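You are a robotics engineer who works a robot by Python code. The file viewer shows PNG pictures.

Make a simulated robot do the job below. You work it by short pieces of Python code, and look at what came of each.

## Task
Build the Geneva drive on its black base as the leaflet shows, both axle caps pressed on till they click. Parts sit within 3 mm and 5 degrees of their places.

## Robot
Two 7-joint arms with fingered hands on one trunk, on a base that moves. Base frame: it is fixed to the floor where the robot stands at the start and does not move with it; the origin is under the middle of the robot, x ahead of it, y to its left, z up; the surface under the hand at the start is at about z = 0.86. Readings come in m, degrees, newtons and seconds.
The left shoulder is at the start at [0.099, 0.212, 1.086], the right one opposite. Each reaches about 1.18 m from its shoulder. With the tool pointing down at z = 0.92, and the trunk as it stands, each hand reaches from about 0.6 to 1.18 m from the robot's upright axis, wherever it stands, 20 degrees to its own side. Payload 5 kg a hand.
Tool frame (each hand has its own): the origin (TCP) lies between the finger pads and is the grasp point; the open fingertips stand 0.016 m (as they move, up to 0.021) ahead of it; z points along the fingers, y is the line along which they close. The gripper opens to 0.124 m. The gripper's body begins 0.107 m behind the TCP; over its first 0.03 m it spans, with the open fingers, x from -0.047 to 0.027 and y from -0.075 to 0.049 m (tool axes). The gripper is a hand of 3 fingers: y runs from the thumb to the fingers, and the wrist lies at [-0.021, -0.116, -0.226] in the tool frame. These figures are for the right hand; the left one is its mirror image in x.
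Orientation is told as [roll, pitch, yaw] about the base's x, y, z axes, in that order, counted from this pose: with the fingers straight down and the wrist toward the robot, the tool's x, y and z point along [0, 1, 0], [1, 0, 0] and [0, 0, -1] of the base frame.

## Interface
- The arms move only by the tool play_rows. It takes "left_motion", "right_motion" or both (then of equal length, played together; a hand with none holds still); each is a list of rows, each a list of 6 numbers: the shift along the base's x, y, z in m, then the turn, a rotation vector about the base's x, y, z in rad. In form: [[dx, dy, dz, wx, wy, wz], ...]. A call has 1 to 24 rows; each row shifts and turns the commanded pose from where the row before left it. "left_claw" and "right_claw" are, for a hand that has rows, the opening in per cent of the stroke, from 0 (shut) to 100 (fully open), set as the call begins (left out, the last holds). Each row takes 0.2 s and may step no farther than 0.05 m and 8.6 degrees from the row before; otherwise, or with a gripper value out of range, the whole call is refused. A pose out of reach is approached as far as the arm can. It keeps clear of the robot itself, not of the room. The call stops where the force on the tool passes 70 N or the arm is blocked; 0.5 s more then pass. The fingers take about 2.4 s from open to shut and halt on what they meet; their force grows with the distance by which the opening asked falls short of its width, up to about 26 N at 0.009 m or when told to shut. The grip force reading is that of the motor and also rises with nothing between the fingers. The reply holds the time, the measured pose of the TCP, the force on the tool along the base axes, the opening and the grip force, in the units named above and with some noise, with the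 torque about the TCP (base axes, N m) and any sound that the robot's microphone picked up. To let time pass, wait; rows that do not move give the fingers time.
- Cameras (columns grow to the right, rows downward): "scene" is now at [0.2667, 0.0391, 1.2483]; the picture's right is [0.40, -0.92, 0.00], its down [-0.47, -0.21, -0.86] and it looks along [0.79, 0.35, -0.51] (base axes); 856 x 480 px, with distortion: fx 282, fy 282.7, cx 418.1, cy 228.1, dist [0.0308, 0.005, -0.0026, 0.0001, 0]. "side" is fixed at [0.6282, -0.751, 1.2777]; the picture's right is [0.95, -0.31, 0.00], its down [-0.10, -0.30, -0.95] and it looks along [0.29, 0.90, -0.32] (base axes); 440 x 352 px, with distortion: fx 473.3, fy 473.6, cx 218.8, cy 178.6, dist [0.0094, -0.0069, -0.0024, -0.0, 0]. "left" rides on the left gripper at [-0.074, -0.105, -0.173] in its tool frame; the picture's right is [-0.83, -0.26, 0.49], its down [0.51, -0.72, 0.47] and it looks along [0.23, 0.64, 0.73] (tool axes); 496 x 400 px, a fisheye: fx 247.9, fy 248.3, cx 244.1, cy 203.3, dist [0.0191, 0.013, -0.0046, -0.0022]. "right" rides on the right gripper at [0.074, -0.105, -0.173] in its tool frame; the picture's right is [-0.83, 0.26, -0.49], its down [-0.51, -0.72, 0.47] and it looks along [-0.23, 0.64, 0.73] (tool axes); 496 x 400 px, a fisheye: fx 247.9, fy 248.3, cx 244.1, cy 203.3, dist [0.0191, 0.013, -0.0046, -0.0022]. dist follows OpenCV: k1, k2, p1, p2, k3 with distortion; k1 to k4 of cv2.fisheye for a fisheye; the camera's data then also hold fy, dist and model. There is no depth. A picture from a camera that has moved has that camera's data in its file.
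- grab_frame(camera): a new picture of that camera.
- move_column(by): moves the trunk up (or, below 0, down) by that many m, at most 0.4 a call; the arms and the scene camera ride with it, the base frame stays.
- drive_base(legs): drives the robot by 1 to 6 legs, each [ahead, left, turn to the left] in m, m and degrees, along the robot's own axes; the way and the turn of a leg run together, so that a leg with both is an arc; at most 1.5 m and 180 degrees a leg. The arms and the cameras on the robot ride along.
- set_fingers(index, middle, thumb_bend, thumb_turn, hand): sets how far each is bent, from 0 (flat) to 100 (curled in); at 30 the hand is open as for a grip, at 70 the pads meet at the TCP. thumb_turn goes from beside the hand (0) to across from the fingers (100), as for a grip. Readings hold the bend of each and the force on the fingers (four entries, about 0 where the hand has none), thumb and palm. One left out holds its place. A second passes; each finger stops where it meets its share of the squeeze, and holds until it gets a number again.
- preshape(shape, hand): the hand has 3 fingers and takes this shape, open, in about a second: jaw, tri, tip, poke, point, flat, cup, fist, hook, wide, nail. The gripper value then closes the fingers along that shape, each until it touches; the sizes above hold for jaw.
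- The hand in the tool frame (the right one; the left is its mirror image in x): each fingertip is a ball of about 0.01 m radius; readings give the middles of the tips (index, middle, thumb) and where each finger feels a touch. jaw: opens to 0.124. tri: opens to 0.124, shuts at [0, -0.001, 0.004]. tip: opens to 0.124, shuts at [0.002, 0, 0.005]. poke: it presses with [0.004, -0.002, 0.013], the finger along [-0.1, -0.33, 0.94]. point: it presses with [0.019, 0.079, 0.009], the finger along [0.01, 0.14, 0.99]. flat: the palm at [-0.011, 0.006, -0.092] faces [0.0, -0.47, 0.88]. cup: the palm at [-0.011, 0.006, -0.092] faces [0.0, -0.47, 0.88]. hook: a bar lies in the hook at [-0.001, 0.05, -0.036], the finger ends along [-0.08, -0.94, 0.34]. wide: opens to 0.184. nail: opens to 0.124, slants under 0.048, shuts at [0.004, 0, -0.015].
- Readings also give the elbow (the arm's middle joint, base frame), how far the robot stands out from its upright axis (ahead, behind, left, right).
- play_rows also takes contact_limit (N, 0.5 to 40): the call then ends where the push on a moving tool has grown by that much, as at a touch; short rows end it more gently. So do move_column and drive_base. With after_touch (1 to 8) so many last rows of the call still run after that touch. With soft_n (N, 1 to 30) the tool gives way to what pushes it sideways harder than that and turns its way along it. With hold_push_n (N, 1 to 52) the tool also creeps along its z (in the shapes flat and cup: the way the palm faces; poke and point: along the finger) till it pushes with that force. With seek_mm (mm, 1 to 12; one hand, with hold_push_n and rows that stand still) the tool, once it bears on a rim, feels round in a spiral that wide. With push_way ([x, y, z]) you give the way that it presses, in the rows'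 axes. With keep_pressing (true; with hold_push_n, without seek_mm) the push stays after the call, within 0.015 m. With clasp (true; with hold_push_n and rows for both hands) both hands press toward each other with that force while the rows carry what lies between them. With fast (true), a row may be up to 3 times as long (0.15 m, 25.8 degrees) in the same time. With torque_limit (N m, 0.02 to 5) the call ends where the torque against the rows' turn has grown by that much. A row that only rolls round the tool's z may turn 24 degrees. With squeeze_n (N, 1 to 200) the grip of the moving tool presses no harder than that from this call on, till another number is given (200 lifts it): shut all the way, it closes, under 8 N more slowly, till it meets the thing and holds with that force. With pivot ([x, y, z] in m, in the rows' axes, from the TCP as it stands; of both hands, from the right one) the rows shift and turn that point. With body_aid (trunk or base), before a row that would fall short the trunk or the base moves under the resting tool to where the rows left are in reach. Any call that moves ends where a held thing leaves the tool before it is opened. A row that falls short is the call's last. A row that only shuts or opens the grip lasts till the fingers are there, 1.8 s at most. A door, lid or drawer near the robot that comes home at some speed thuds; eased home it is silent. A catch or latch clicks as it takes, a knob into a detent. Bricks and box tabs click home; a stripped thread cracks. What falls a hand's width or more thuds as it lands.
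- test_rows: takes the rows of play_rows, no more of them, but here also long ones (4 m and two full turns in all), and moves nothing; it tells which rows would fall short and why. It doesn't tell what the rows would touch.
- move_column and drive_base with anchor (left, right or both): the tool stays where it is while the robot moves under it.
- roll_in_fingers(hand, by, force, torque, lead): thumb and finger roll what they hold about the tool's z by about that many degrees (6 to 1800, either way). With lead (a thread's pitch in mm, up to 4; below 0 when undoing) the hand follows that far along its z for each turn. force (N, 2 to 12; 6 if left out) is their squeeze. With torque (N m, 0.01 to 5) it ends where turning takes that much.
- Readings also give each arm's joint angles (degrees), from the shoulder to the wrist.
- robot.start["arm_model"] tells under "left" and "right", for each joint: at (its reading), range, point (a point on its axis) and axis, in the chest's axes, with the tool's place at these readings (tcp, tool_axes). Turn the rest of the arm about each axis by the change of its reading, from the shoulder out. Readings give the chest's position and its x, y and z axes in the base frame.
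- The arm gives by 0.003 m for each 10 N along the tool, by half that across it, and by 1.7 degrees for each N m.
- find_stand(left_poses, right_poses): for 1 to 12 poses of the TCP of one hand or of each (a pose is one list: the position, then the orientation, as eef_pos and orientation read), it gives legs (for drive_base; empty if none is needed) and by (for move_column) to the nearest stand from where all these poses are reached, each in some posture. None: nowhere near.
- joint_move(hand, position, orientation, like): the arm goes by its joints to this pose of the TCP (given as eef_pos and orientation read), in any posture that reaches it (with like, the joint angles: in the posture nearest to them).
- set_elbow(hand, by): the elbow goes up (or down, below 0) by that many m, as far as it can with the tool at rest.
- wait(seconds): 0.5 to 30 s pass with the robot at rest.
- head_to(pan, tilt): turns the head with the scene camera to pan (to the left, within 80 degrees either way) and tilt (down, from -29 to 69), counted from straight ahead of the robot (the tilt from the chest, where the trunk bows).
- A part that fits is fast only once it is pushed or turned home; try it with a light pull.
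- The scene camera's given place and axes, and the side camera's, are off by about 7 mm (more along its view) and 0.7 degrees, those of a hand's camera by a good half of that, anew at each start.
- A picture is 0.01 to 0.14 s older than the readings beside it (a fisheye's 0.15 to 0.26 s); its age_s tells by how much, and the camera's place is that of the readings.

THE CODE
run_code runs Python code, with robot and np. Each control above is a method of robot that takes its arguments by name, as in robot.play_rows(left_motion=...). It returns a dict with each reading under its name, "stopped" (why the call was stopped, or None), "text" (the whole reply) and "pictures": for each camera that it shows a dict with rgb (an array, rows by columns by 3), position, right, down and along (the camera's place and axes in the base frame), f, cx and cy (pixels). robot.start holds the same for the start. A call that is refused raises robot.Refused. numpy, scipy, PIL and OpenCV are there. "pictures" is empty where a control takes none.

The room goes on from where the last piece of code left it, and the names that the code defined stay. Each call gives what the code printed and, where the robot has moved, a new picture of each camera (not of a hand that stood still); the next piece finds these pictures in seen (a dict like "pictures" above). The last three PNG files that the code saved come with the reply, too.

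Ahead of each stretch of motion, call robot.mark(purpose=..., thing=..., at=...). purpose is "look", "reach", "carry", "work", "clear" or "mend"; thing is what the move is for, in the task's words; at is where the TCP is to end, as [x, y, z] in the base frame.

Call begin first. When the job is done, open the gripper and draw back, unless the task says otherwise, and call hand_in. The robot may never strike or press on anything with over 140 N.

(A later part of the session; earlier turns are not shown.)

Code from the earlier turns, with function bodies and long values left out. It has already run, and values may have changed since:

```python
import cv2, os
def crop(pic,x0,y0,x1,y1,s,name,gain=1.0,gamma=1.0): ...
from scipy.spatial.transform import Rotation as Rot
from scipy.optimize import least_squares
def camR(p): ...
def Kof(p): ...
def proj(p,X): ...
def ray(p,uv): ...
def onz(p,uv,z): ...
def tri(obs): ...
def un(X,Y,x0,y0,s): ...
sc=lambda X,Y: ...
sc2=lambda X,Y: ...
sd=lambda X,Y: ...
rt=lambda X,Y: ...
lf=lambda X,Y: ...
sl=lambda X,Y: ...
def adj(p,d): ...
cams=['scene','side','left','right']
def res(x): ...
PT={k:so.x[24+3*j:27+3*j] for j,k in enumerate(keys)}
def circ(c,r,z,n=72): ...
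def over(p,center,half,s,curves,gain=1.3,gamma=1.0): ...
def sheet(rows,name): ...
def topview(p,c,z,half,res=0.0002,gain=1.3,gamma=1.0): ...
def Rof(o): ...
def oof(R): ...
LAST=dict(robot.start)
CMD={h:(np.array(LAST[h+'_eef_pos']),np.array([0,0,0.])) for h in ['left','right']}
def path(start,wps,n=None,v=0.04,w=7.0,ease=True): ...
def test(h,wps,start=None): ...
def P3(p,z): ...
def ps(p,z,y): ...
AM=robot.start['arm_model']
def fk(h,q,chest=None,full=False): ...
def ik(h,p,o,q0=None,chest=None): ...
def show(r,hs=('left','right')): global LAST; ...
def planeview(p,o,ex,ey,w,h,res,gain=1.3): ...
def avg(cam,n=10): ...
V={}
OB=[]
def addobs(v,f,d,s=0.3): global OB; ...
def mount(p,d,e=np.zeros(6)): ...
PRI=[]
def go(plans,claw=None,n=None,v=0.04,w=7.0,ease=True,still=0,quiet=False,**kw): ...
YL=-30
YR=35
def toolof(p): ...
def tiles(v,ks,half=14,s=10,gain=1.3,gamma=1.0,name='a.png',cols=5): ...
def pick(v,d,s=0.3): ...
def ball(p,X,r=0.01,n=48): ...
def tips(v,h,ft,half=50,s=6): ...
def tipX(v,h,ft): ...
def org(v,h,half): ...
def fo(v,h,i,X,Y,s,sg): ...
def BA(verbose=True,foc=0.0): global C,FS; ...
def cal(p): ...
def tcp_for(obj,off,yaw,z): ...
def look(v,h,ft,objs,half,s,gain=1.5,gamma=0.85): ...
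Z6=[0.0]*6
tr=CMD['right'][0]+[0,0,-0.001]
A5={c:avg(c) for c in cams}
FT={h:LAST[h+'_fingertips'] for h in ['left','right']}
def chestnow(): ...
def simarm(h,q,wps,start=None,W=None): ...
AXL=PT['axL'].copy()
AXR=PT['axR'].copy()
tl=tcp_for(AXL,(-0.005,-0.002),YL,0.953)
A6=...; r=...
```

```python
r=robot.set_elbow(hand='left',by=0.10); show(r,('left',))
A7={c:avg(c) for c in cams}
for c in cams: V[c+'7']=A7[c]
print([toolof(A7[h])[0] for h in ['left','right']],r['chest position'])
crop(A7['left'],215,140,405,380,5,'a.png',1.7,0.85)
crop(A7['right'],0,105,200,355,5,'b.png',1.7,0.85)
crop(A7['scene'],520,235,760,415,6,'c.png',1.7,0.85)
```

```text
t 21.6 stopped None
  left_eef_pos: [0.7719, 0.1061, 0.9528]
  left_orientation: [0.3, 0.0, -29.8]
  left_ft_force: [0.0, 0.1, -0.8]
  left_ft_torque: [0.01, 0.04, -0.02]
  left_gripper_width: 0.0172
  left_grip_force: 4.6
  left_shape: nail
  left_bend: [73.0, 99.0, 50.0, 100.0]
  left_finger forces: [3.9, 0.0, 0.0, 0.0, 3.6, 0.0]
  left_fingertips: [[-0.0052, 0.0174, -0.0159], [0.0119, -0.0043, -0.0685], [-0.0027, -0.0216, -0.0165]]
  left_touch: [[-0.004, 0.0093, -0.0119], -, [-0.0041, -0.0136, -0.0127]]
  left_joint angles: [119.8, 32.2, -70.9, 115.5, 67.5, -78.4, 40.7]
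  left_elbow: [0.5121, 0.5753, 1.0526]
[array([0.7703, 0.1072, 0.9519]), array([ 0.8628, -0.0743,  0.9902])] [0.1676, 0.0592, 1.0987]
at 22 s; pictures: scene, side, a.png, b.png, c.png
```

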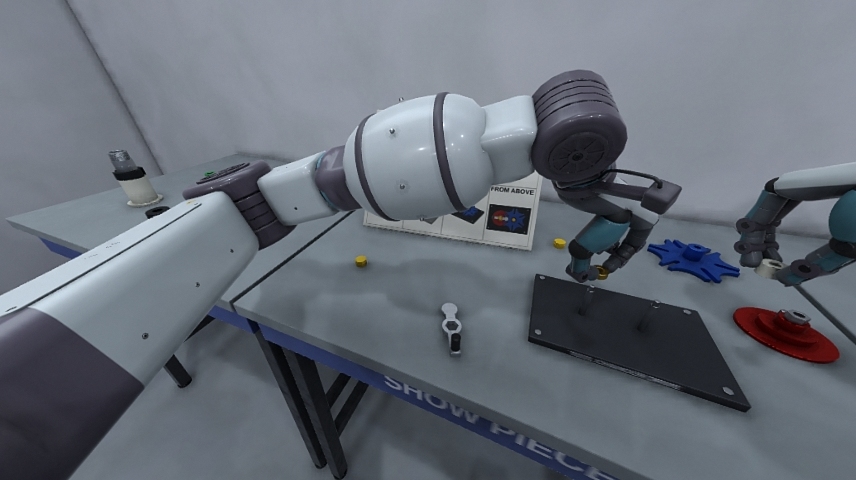

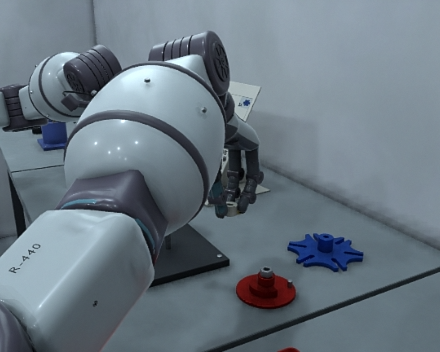

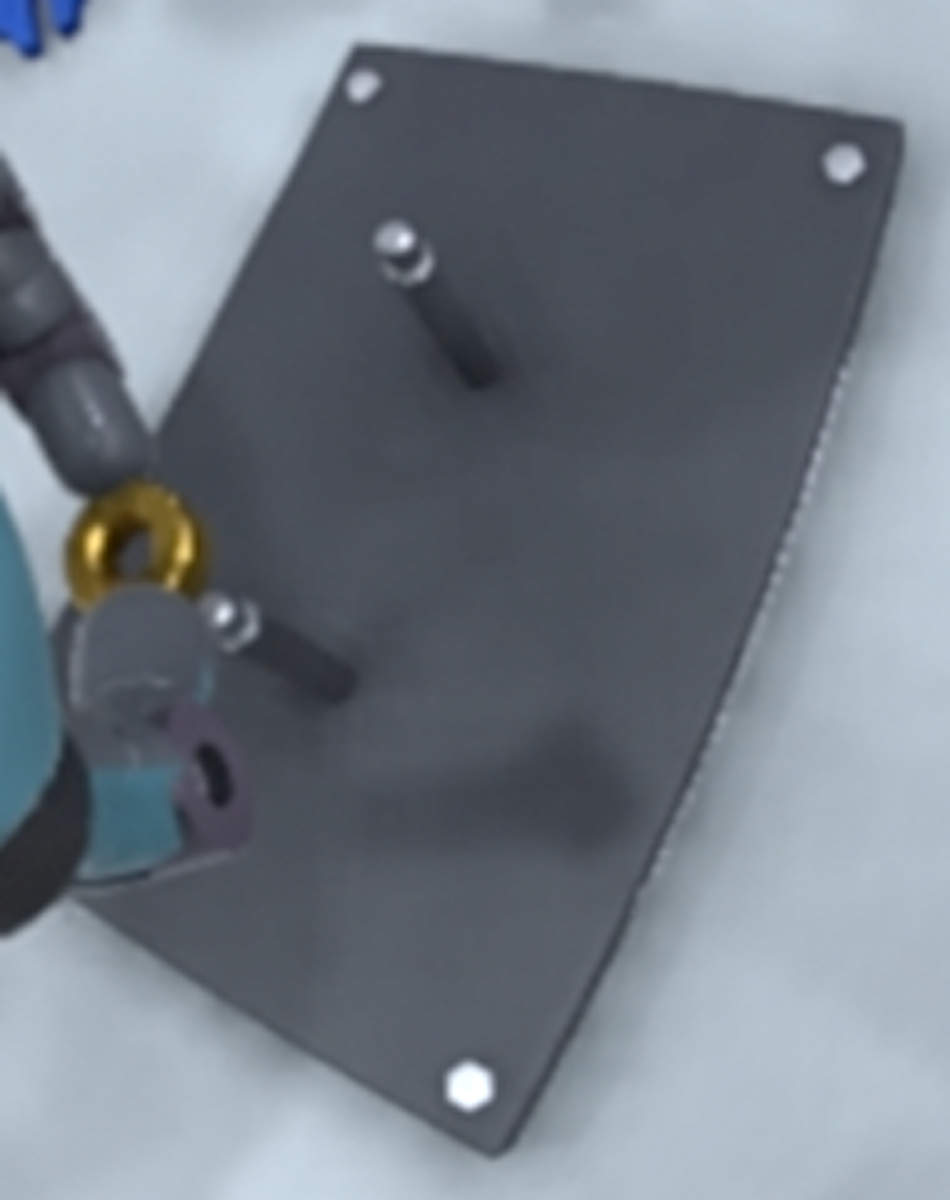

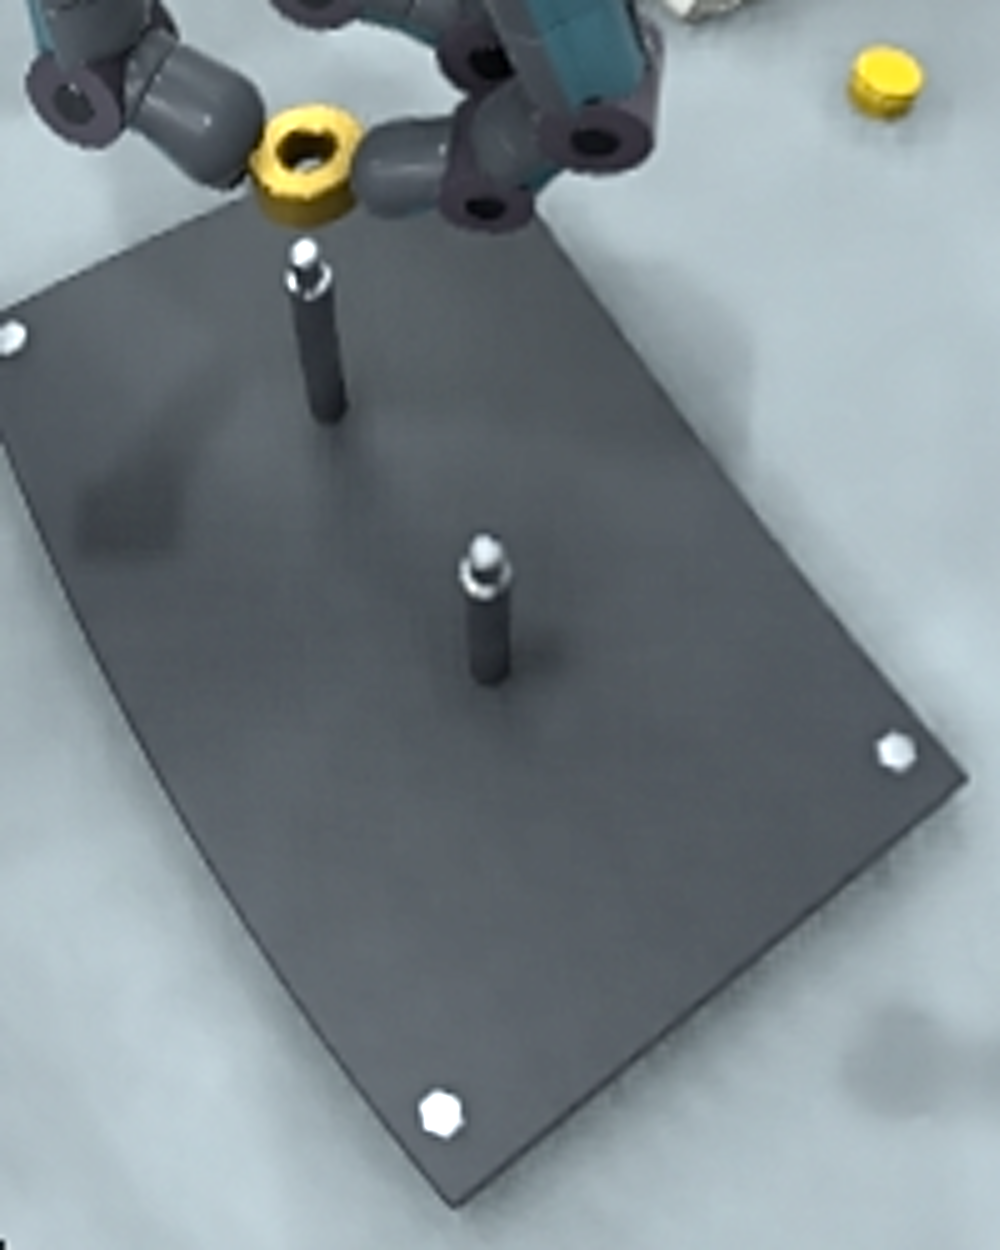

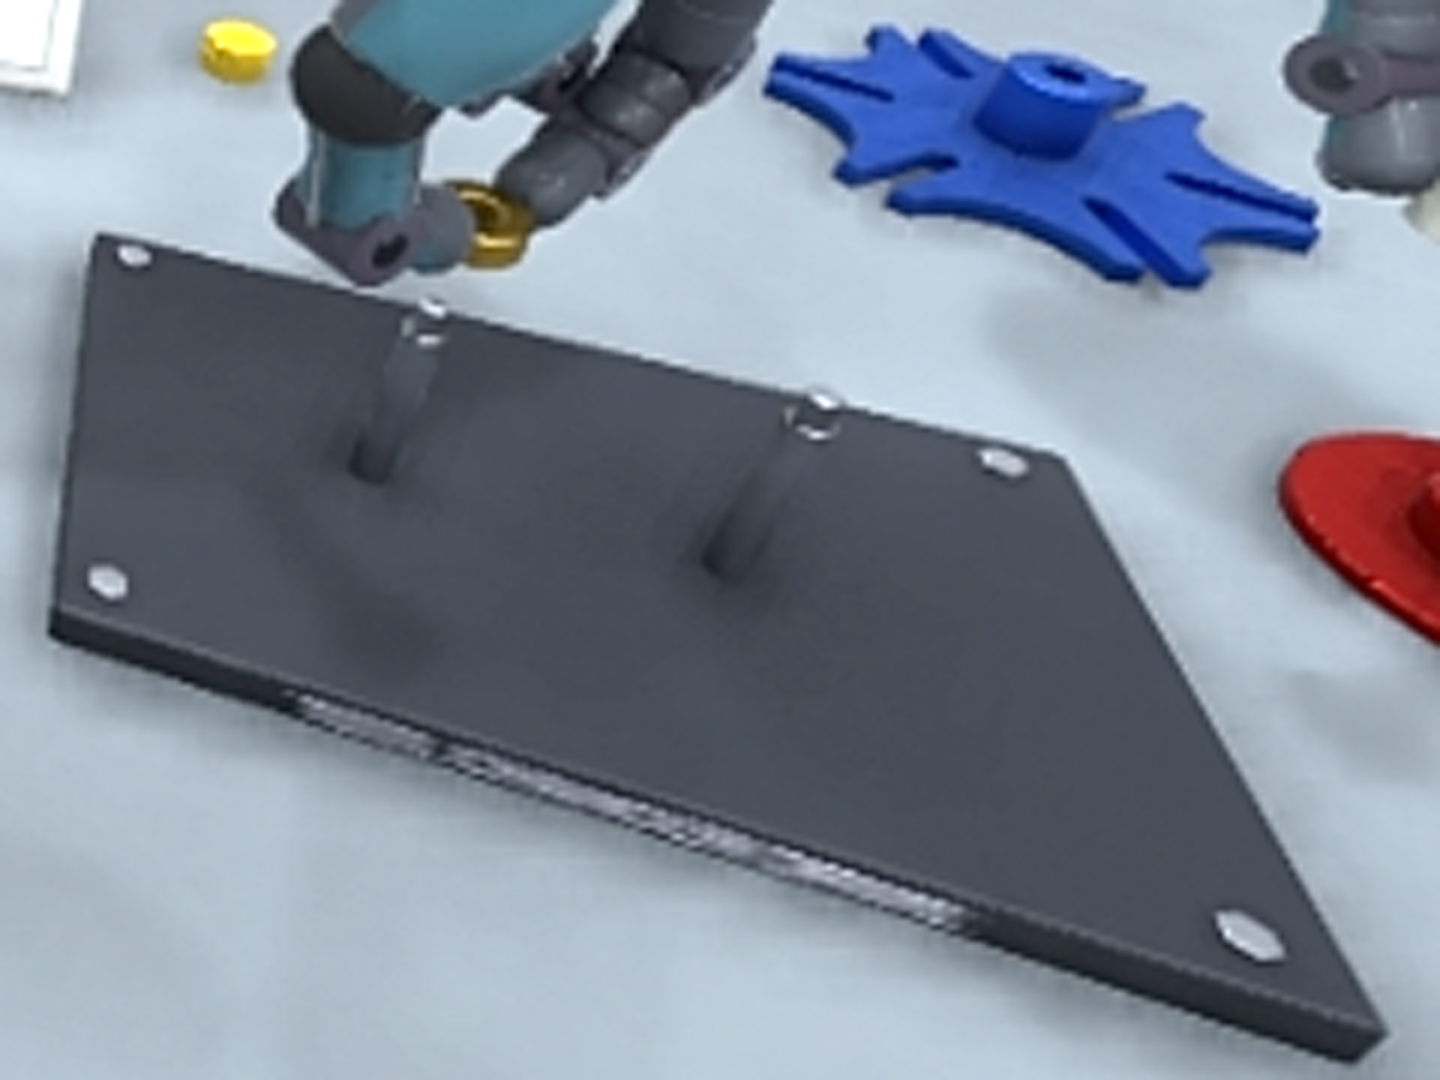

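```python
def shift(a,b,x0,y0,x1,y1):
    g=lambda p:cv2.cvtColor(p['f32'],cv2.COLOR_RGB2GRAY)[y0:y1,x0:x1].copy()
    w=np.eye(2,3,dtype=np.float32); cv2.findTransformECC(g(a),g(b),w,cv2.MOTION_TRANSLATION,(3,100,1e-6)); return w[:,2]
print(shift(A6['left'],A7['left'],275,140,405,230),shift(A6['right'],A7['right'],40,120,110,160),shift(A6['right'],A7['right'],70,200,200,350))
def blob(p,uv,rad=6,sign=1):
    g=cv2.cvtColor(p['f32'],cv2.COLOR_RGB2GRAY)*sign; uv=np.array(uv,float)
    for it in range(4):
        x0=int(round(uv[0]))-rad-2; y0=int(round(uv[1]))-rad-2; n=2*rad+5
        if x0<0 or y0<0: return uv
        w=g[y0:y0+n,x0:x0+n]; yy,xx=np.mgrid[y0:y0+w.shape[0],x0:x0+w.shape[1]]; d=np.hypot(xx-uv[0],yy-uv[1])
        bg=np.percentile(w[(d>rad-1)&(d<rad+1)],35); pk=w[d<rad].max()
        m=np.clip((w-bg)/(pk-bg)-0.25,0,0.4)*(d<rad); uv=np.array([(m*xx).sum(),(m*yy).sum()])/m.sum()
    return uv
l7=lambda X,Y:un(X,Y,215,140,5); r7=lambda X,Y:un(X,Y,0,105,5); s7=lambda X,Y:un(X,Y,520,235,6)
addobs('left7',l7,dict(sFR=(362,86),sNR=(844,162),sNL=(469,1086),axR=(395,241),axL=(221,612),brass7=(130,545)),0.25)
addobs('right7',r7,dict(sFR=(896,751),sNR=(441,1113),sNL=(9,338),axL=(304,253),axR=(485,550),brass7=(306,148),cap1=(888,69)),0.25)
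addobs('scene7',s7,dict(sFL=(135,254),sFR=(1004,461),sNL=(108,582),sNR=(1250,937),axL=(432,306),axR=(824,397),star=(1066,72),cap1=(240,37)),0.3)
# drop the unsettled hand pictures' weight, keep the felt table height
OB=[(v,k,uv,(s*2.5 if v in('left2','right2') and s<0.5 else s)) for v,k,uv,s in OB]
PRI[:]=[('brass',2,0.8685,0.0012)]
VS=[0.0007,0.002]
BA(['axL','axR','brass7','brass','white','sFL','red','star','cap1'],foc=0.002)
print(PT['brass7']-PT['axL'])
def axle(k,zs=0.0085):
    c=PT[k]; return [circ(c,0.003,c[2]),circ(c,0.005,c[2]-zs),circ(c,0.005,c[2]-0.06)]
b=PT['brass7']; cv_=[circ(b,0.012,b[2]),circ(b,0.0055,b[2]),circ(b,0.012,b[2]-0.009)]+axle('axL')
sheet([[over(C[v],PT['axL']+[0,0,0.005],hf,s,cv_,1.6,0.85) for v,hf,s in [('left7',36,10),('right7',36,10)]],[over(C['scene7'],PT['axL'],30,12,cv_,1.6,0.85),over(C['right7'],PT['axR']-[0,0,0.02],24,15,axle('axR'),1.6,0.85)]],'a.png')
```

```text
[-0.0716 -0.7473] [ 0.2583 -0.4195] [ 0.1514 -0.462 ]
cost 96.5 dof 281 focal [-0.0006 -0.     -0.0003  0.0007] [0.0014 0.0019 0.0016 0.0017]
scene [-0.003   0.0026  0.0066  0.0065  0.0003 -0.0149]
side [ 0.0038  0.0005 -0.001   0.0066  0.0032  0.0066]
left [-0.0024 -0.0033 -0.0008  0.0101  0.0019  0.0033]
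right [0.0031 0.0011 0.0117 0.0012 0.0019 0.0003]
axL [0.7661 0.1044 0.9323] [0.8 0.5 0.9]
axR [0.782  0.0258 0.9326] [0.8 0.5 0.9]
brass [0.6321 0.4451 0.8682] [0.8 0.7 0.9]
brass7 [0.7683 0.1031 0.9645] [0.8 0.5 0.9]
cap1 [0.9746 0.1782 0.8721] [1.  0.5 0.9]
red [ 0.9054 -0.1442  0.9002] [1.  0.7 1. ]
sFL [0.8213 0.1797 0.8735] [0.9 0.5 0.9]
star [ 1.062  -0.0553  0.8938] [1.3 0.7 1. ]
white [1.1265 0.1471 0.8762] [1.3 0.6 1. ]
view err {'left2': [0.1, 0.1, 1.8, -3.1, -3.8, 2.5]}
[ 0.0021 -0.0013  0.0321]
at 22 s; pictures: a.png
```

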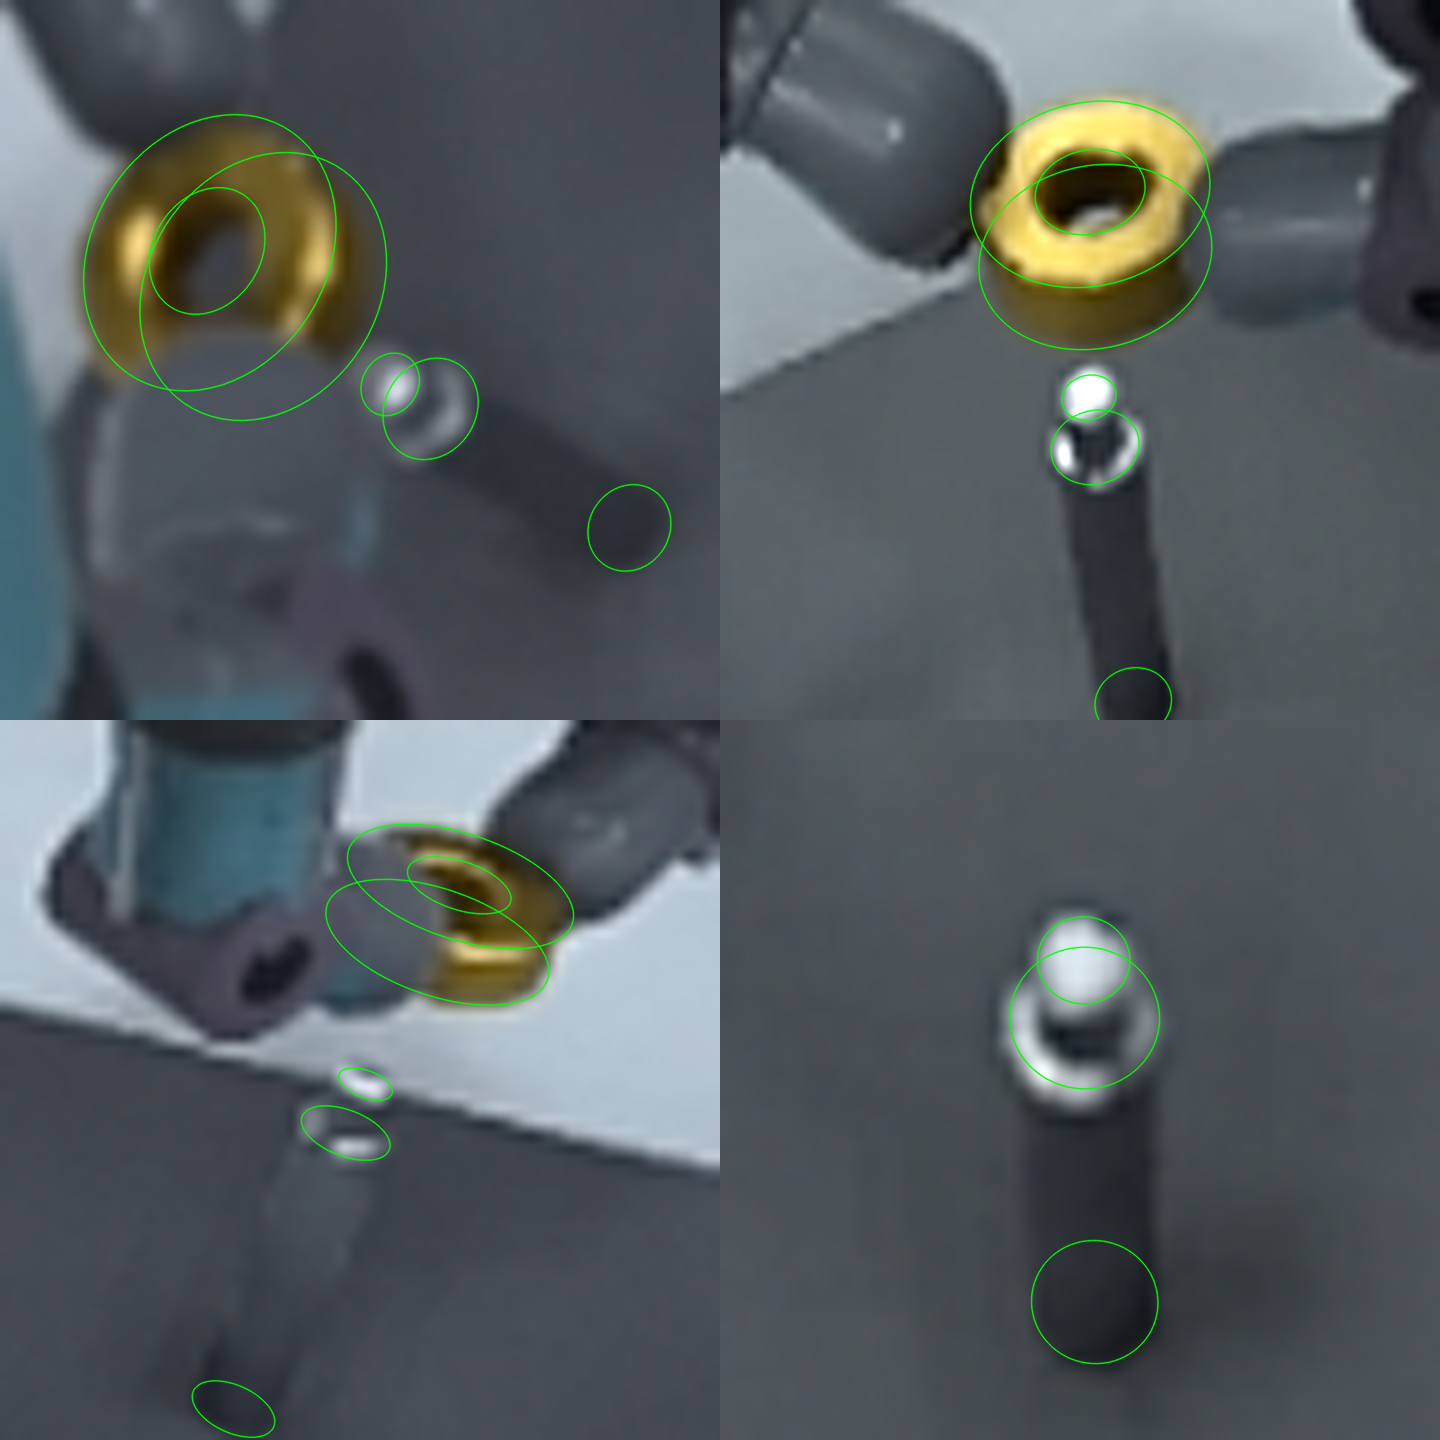

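```python
def snap(i,cs=cams):
    A={c:avg(c) for c in cs}
    for c in cs: V[c+str(i)]=A[c]
    return A
def pnp(v,obs,sig=0.25,sp=0.001,sr=0.003):
    """refit one view's pose on known points"""
    p=cal(V[v]); X=np.array([PT[k] for k in obs]); uv=np.array(list(obs.values()))
    f=lambda e:np.r_[((proj(mount(p,np.zeros(6),e),X)-uv)/sig).ravel(),e[:3]/sp,e[3:]/sr]
    s=least_squares(f,np.zeros(6),x_scale=0.001); C[v]=mount(p,np.zeros(6),s.x)
    print(v,'pnp',np.round(s.x*1000,1),'res',np.round(s.fun[:-6]*sig,2)); return C[v]
def autopnp(v,ks,rad=None):
    p=cal(V[v]); obs={}
    for k in ks:
        uv=proj(p,PT[k])[0]; rr=rad or int(np.ceil(0.0055*p['f']/np.linalg.norm(PT[k]-p['position'])*(1.4 if p['cam']=='scene' else 1)))+3
        if min(uv)<rr+2 or uv[0]>p['rgb'].shape[1]-rr-3 or uv[1]>p['rgb'].shape[0]-rr-3: continue
        obs[k]=blob(p,uv,rr)
    return pnp(v,obs)
t=CMD['left'][0]+[-0.0021,0.0013,-0.0215]
robot.mark(purpose='carry',thing='brass spacer',at=[0.770,0.108,0.868])
r=go({'left':[(t,[0,0,YL])]},n=5,still=2)
A8=snap(8)
autopnp('left8',['sFR','sNR','sNL']); autopnp('right8',['sFR','sNR']); autopnp('scene8',['sFL','sFR','sNR','sNL'])
b=np.array([PT['axL'][0],PT['axL'][1],PT['brass7'][2]-0.0215]); cv_=[circ(b,0.012,b[2]),circ(b,0.0055,b[2]),circ(b,0.012,b[2]-0.009)]+axle('axL')
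sheet([[over(C[v],PT['axL']+[0,0,0.0],hf,s,cv_,1.6,0.85) for v,hf,s in [('left8',30,12),('right8',30,12)]],[over(C['scene8'],PT['axL'],30,12,cv_,1.6,0.85),over(C['right8'],PT['axL'],30,12,[],1.6,0.85)]],'a.png')
```

```text
t 23.5 stopped stopped in row 7 (left hand): the held thing left the tool; the commanded pose is now the measured one
  left_eef_pos: [0.7699, 0.107, 0.9298]
  left_orientation: [0.2, -0.1, -29.8]
  left_ft_force: [-0.1, -0.1, 0.2]
  left_mean force: [-0.09, 0.0, -0.65]
  left_ft_torque: [0.02, -0.03, -0.01]
  left_gripper_width: 0.0062
  left_grip_force: 0.0
  left_shape: nail
  left_bend: [74.0, 93.0, 50.0, 100.0]
  left_finger forces: [0.0, 0.1, 0.0, 0.0, 0.0, 0.0]
  left_fingertips: [[-0.006, 0.011, -0.013], [0.0132, -0.0044, -0.0572], [-0.0026, -0.0149, -0.0162]]
  left_joint angles: [117.9, 32.7, -71.5, 116.2, 65.6, -77.4, 40.9]
  left_elbow: [0.5092, 0.5752, 1.0377]
  left joints allow a turn about the tool's z of: [200.0, -160.0]
  stopped in row 7 (left hand): the held thing left the tool; the commanded pose is now the measured one
left8 pnp [ 4.2 -1.3 -1.   2.1 18.6 -9.2] res [ 2.48  1.29 -1.34 -1.64 -0.73  0.44]
right8 pnp [ 0.6 -0.3 -0.  -0.9 -1.5  0.2] res [-0.01 -0.02  0.05  0.01]
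scene8 pnp [ 10.4   2.8   0.1 -12.5  23.7  -0.5] res [-0.38  4.34 -0.12  3.15  1.09 -2.73 -0.59 -3.6 ]
at 23 s; pictures: scene, left, side, a.png
```

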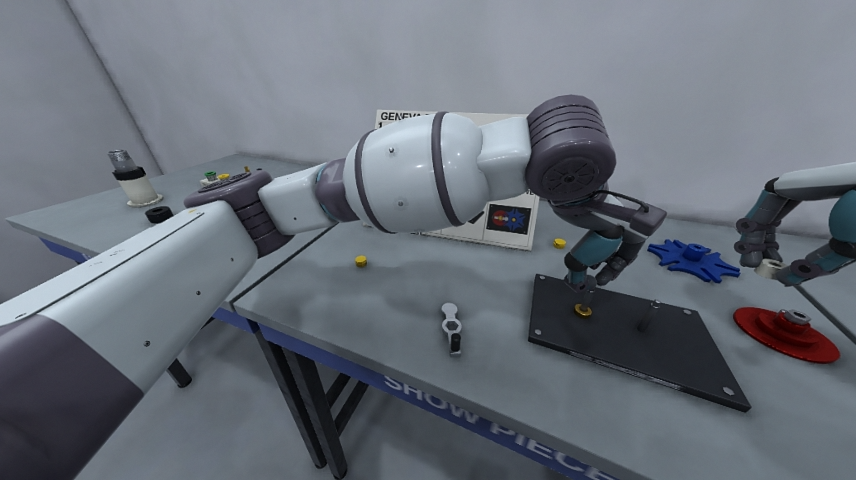

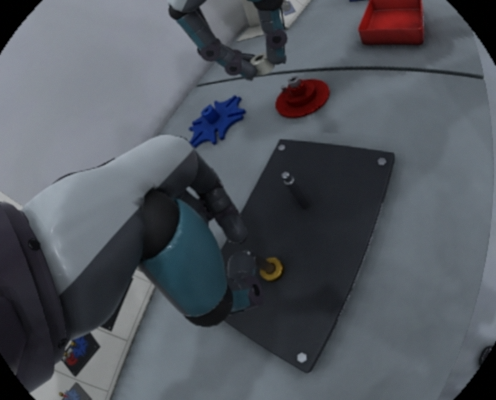

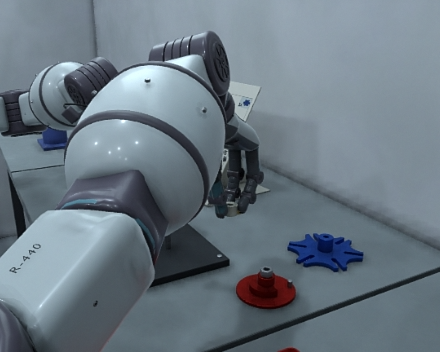

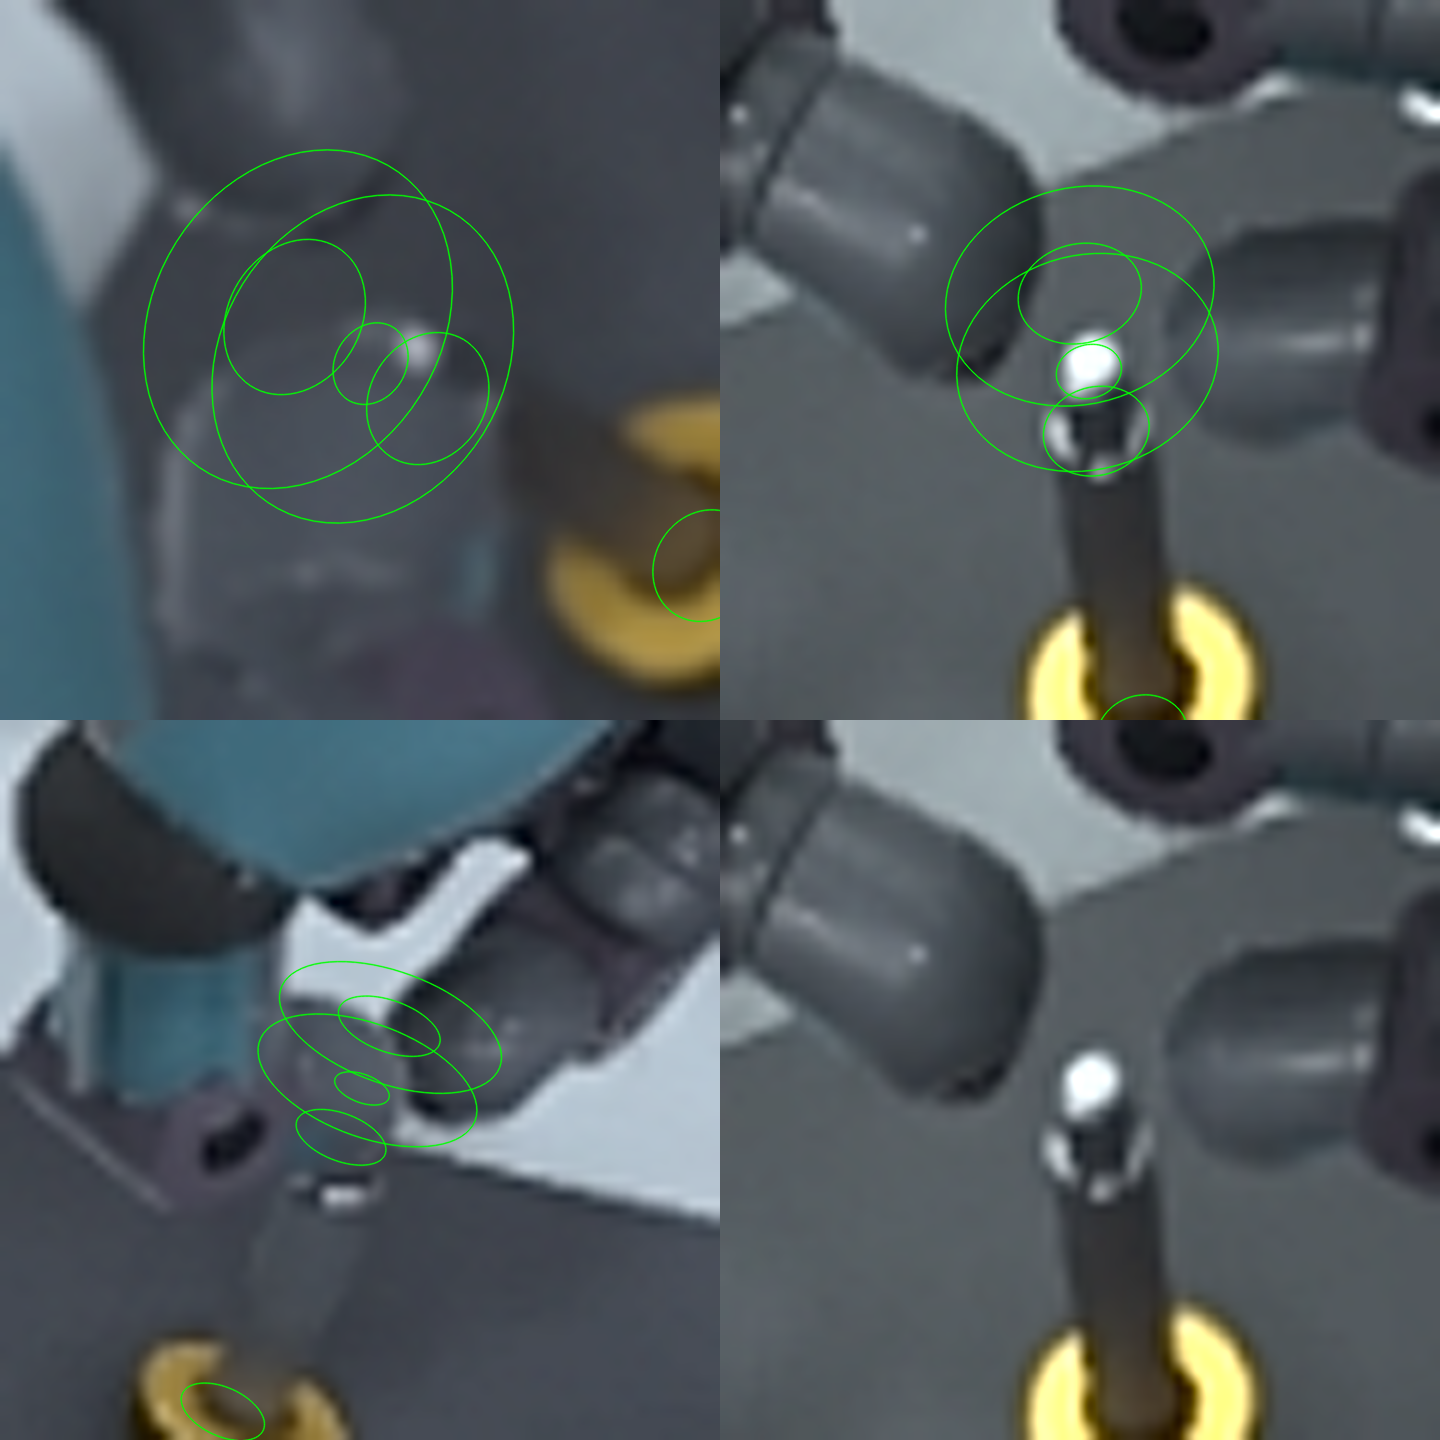

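```python
CMD['left']=(np.array(r['left_eef_pos']),np.array([0,0,YL]))
C['scene8']=cal(V['scene8']); C['left8']=cal(V['left8'])
ZP=PT['sFL'][2]-0.001
b=PT['axL']; cv_=[circ(b,0.012,ZP+0.0085),circ(b,0.012,ZP)]
sheet([[over(C[v],P3(b,ZP+0.005),20,12,cv_,1.8,0.85) for v in ['left8','right8','scene8']]],'a.png')
def ik2(h,p,o,ez=1.05):
    rg=np.array(AM[h]['range']); Rt=Rof(o); q0=np.clip(np.array(LAST[h+'_joint angles']),rg[:,0]+.1,rg[:,1]-.1)
    def f(q):
        P,T,pts=fk(h,q,full=True); return np.r_[(P-p)*1000,Rot.from_matrix(T@Rt.T).as_rotvec()*300,(pts[3][2]-ez)*10,(q-q0)*0.001]
    s=least_squares(f,q0,bounds=(rg[:,0],rg[:,1])); return np.round(s.x),round(np.linalg.norm(s.fun[:6]),1),fk(h,s.x,full=True)[2][3]
KN=PT['knob']; KF=PT['axL']+0.0424*np.array([np.cos(np.radians(101.3)),np.sin(np.radians(101.3)),0])
for h,ys in [('left',[35,10,-10]),('right',[125,80,35])]:
    for y in ys:
        print(h,y,ik2(h,P3(KN,0.89),[0,0,y]),ik2(h,P3(KN,0.99),[0,0,y]),ik2(h,P3(KF,0.94),[0,0,y-114]))
print(PT['knob'],PT['crankhole'],PT['crankcw'])
```

```text
left 35 (array([ 123.,   43.,  -81.,  144.,   61., -115.,  116.]), np.float64(2.3), array([0.452 , 0.6374, 1.0701])) (array([ 136.,   43.,  -77.,  141.,   76., -115.,  115.]), np.float64(0.0), array([0.4461, 0.6361, 1.1558])) (array([119.,  36., -72., 105., 102., -71., -23.]), np.float64(0.0), array([0.4911, 0.5989, 1.0499]))
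left 10 (array([123.,  51., -81., 144.,  59., -96.,  88.]), np.float64(15.8), array([0.3975, 0.6771, 1.0745])) (array([ 117.,   46.,  -57.,  144.,   68., -111.,   83.]), np.float64(0.0), array([0.4255, 0.6567, 1.05  ])) (array([120.,  32., -72.,  96., 114., -82., -50.]), np.float64(0.0), array([0.5175, 0.5685, 1.0499]))
left -10 (array([122.,  58., -80., 144.,  62., -80.,  66.]), np.float64(10.1), array([0.3467, 0.7046, 1.0713])) (array([116.,  53., -56., 143.,  73., -95.,  62.]), np.float64(0.0), array([0.3791, 0.6866, 1.05  ])) (array([120.,  27., -71.,  90., 119., -93., -68.]), np.float64(0.0), array([0.5413, 0.5359, 1.0499]))
right 125 (array([120.,  31., -80., 116., 107., -67., -32.]), np.float64(0.0), array([ 0.6848, -0.273 ,  1.0499])) (array([119.,  27., -66., 114., 110., -79., -26.]), np.float64(0.0), array([ 0.6915, -0.2456,  1.0499])) (array([ 119.,   37.,  -72.,  124.,   56., -100.,   78.]), np.float64(0.0), array([ 0.6674, -0.3243,  1.05  ]))
right 80 (array([120.,  34., -80., 129.,  74., -65.,  28.]), np.float64(0.0), array([ 0.6763, -0.3004,  1.05  ])) (array([119.,  30., -64., 127.,  82., -78.,  26.]), np.float64(0.0), array([ 0.6854, -0.2708,  1.05  ])) (array([ 135.,   27.,  -90.,  116.,   70., -115.,  127.]), np.float64(0.0), array([ 0.6874, -0.2483,  1.155 ]))
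right 35 (array([121.,  26., -81., 135.,  54., -93.,  80.]), np.float64(0.0), array([ 0.6938, -0.2343,  1.05  ])) (array([ 120.,   21.,  -65.,  132.,   63., -105.,   75.]), np.float64(0.0), array([ 0.6988, -0.2016,  1.05  ])) (array([ 147.,   19., -105.,  101.,  100., -115.,  168.]), np.float64(0.0), array([ 0.6769, -0.1794,  1.2408]))
[0.5934 0.2477 0.8935] [0.628  0.2722 0.8669] [0.658  0.2932 0.8671]
at 23 s; pictures: a.png
```

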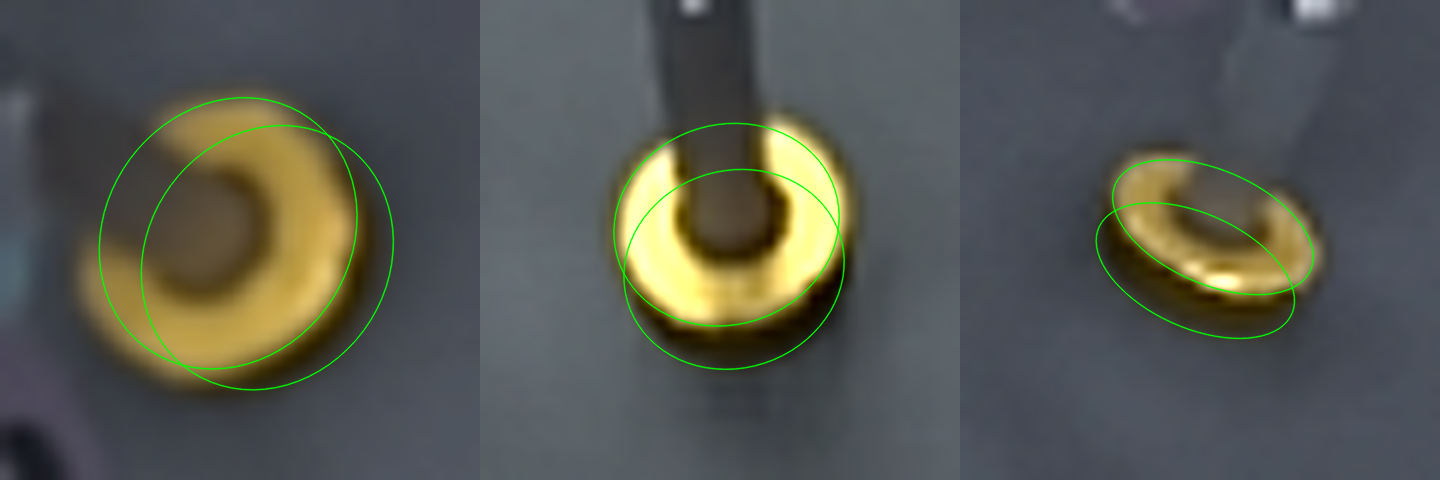

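```python
tr=tcp_for(PT['axR'],(-0.003,0.0),YR,0.964)+[-0.0015,0,0]
robot.mark(purpose='carry',thing='white spacer',at=[float(tr[0]),float(tr[1]),0.891])
YL=-45
r=go({'left':[(CMD['left'][0]+[-0.002,0.012,0.03],[0,0,-31]),(np.array([0.735,0.31,0.985]),[0,0,YL])],
      'right':[(np.array([0.80,0.003,0.982]),[0,0,YR]),(tr,[0,0,YR])]},claw={'left':31},n=13,still=3)
A9=snap(9)
print(CMD,[toolof(A9[h])[0] for h in ['left','right']],r['chest position'])
tiles('left9',['sFL','sFR','sNL','sNR','axL','axR','red','star','cap1','crankhole'],name='a.png',gain=1.6)
tiles('right9',['sFL','sFR','sNL','sNR','axL','axR','cap1'],name='b.png',gain=1.6)
tiles('scene9',['sFL','sFR','sNL','sNR','axL','axR','cap1'],name='c.png',gain=1.6)
```

```text
t 26.8 stopped None
  left_eef_pos: [0.7358, 0.3123, 0.9861]
  left_orientation: [0.1, 0.1, -44.9]
  left_ft_force: [0.5, 0.3, -0.8]
  left_mean force: [0.07, -0.05, -0.02]
  left_ft_torque: [0.03, 0.0, -0.01]
  left_gripper_width: 0.0381
  left_grip_force: 0.1
  left_shape: nail
  left_bend: [69.0, 93.0, 50.0, 100.0]
  left_finger forces: [0.0, 0.2, 0.0, 0.0, 0.0, 0.1]
  left_fingertips: [[-0.0032, 0.0295, -0.0137], [0.0127, -0.0039, -0.0566], [-0.0033, -0.0302, -0.0158]]
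  left_joint angles: [116.0, 54.1, -60.7, 114.4, 90.9, -74.8, 3.4]
  left_elbow: [0.3721, 0.6907, 1.0449]
  right_eef_pos: [0.7829, 0.0295, 0.9657]
  right_orientation: [0.0, 0.2, 34.9]
  right_ft_force: [0.4, 0.9, 0.2]
  right_mean force: [0.0, 0.16, 0.18]
  right_ft_torque: [-0.01, 0.04, -0.02]
  right_gripper_width: 0.013
  right_grip_force: 11.7
  right_shape: jaw
  right_bend: [66.0, 67.0, 65.0, 100.0]
  right_finger forces: [9.0, 3.5, 0.0, 0.0, 12.0, 0.0]
  right_fingertips: [[0.0095, 0.0154, 0.0045], [-0.0154, 0.0147, 0.0041], [0.0013, -0.0204, 0.0039]]
  right_touch: [[0.005, 0.009, 0.0052], [-0.0099, 0.0094, 0.0039], [-0.0001, -0.0118, 0.0042]]
  right_joint angles: [115.1, 55.0, -62.0, 123.9, 70.3, -81.8, 41.8]
  right_elbow: [0.5859, -0.4577, 1.0438]
  left joints allow a turn about the tool's z of: [170.0, -170.0]
  right joints allow a turn about the tool's z of: [130.0, -210.0]
{'left': (array([0.735, 0.31 , 0.985]), array([  0.,   0., -45.])), 'right': (array([0.7788, 0.0282, 0.964 ]), array([ 0.,  0., 35.]))} [array([0.738 , 0.312 , 0.9871]), array([0.7819, 0.0303, 0.9669])] [0.1665, 0.0594, 1.0964]
at 27 s; pictures: scene, right, left, side, a.png, b.png, c.png
```

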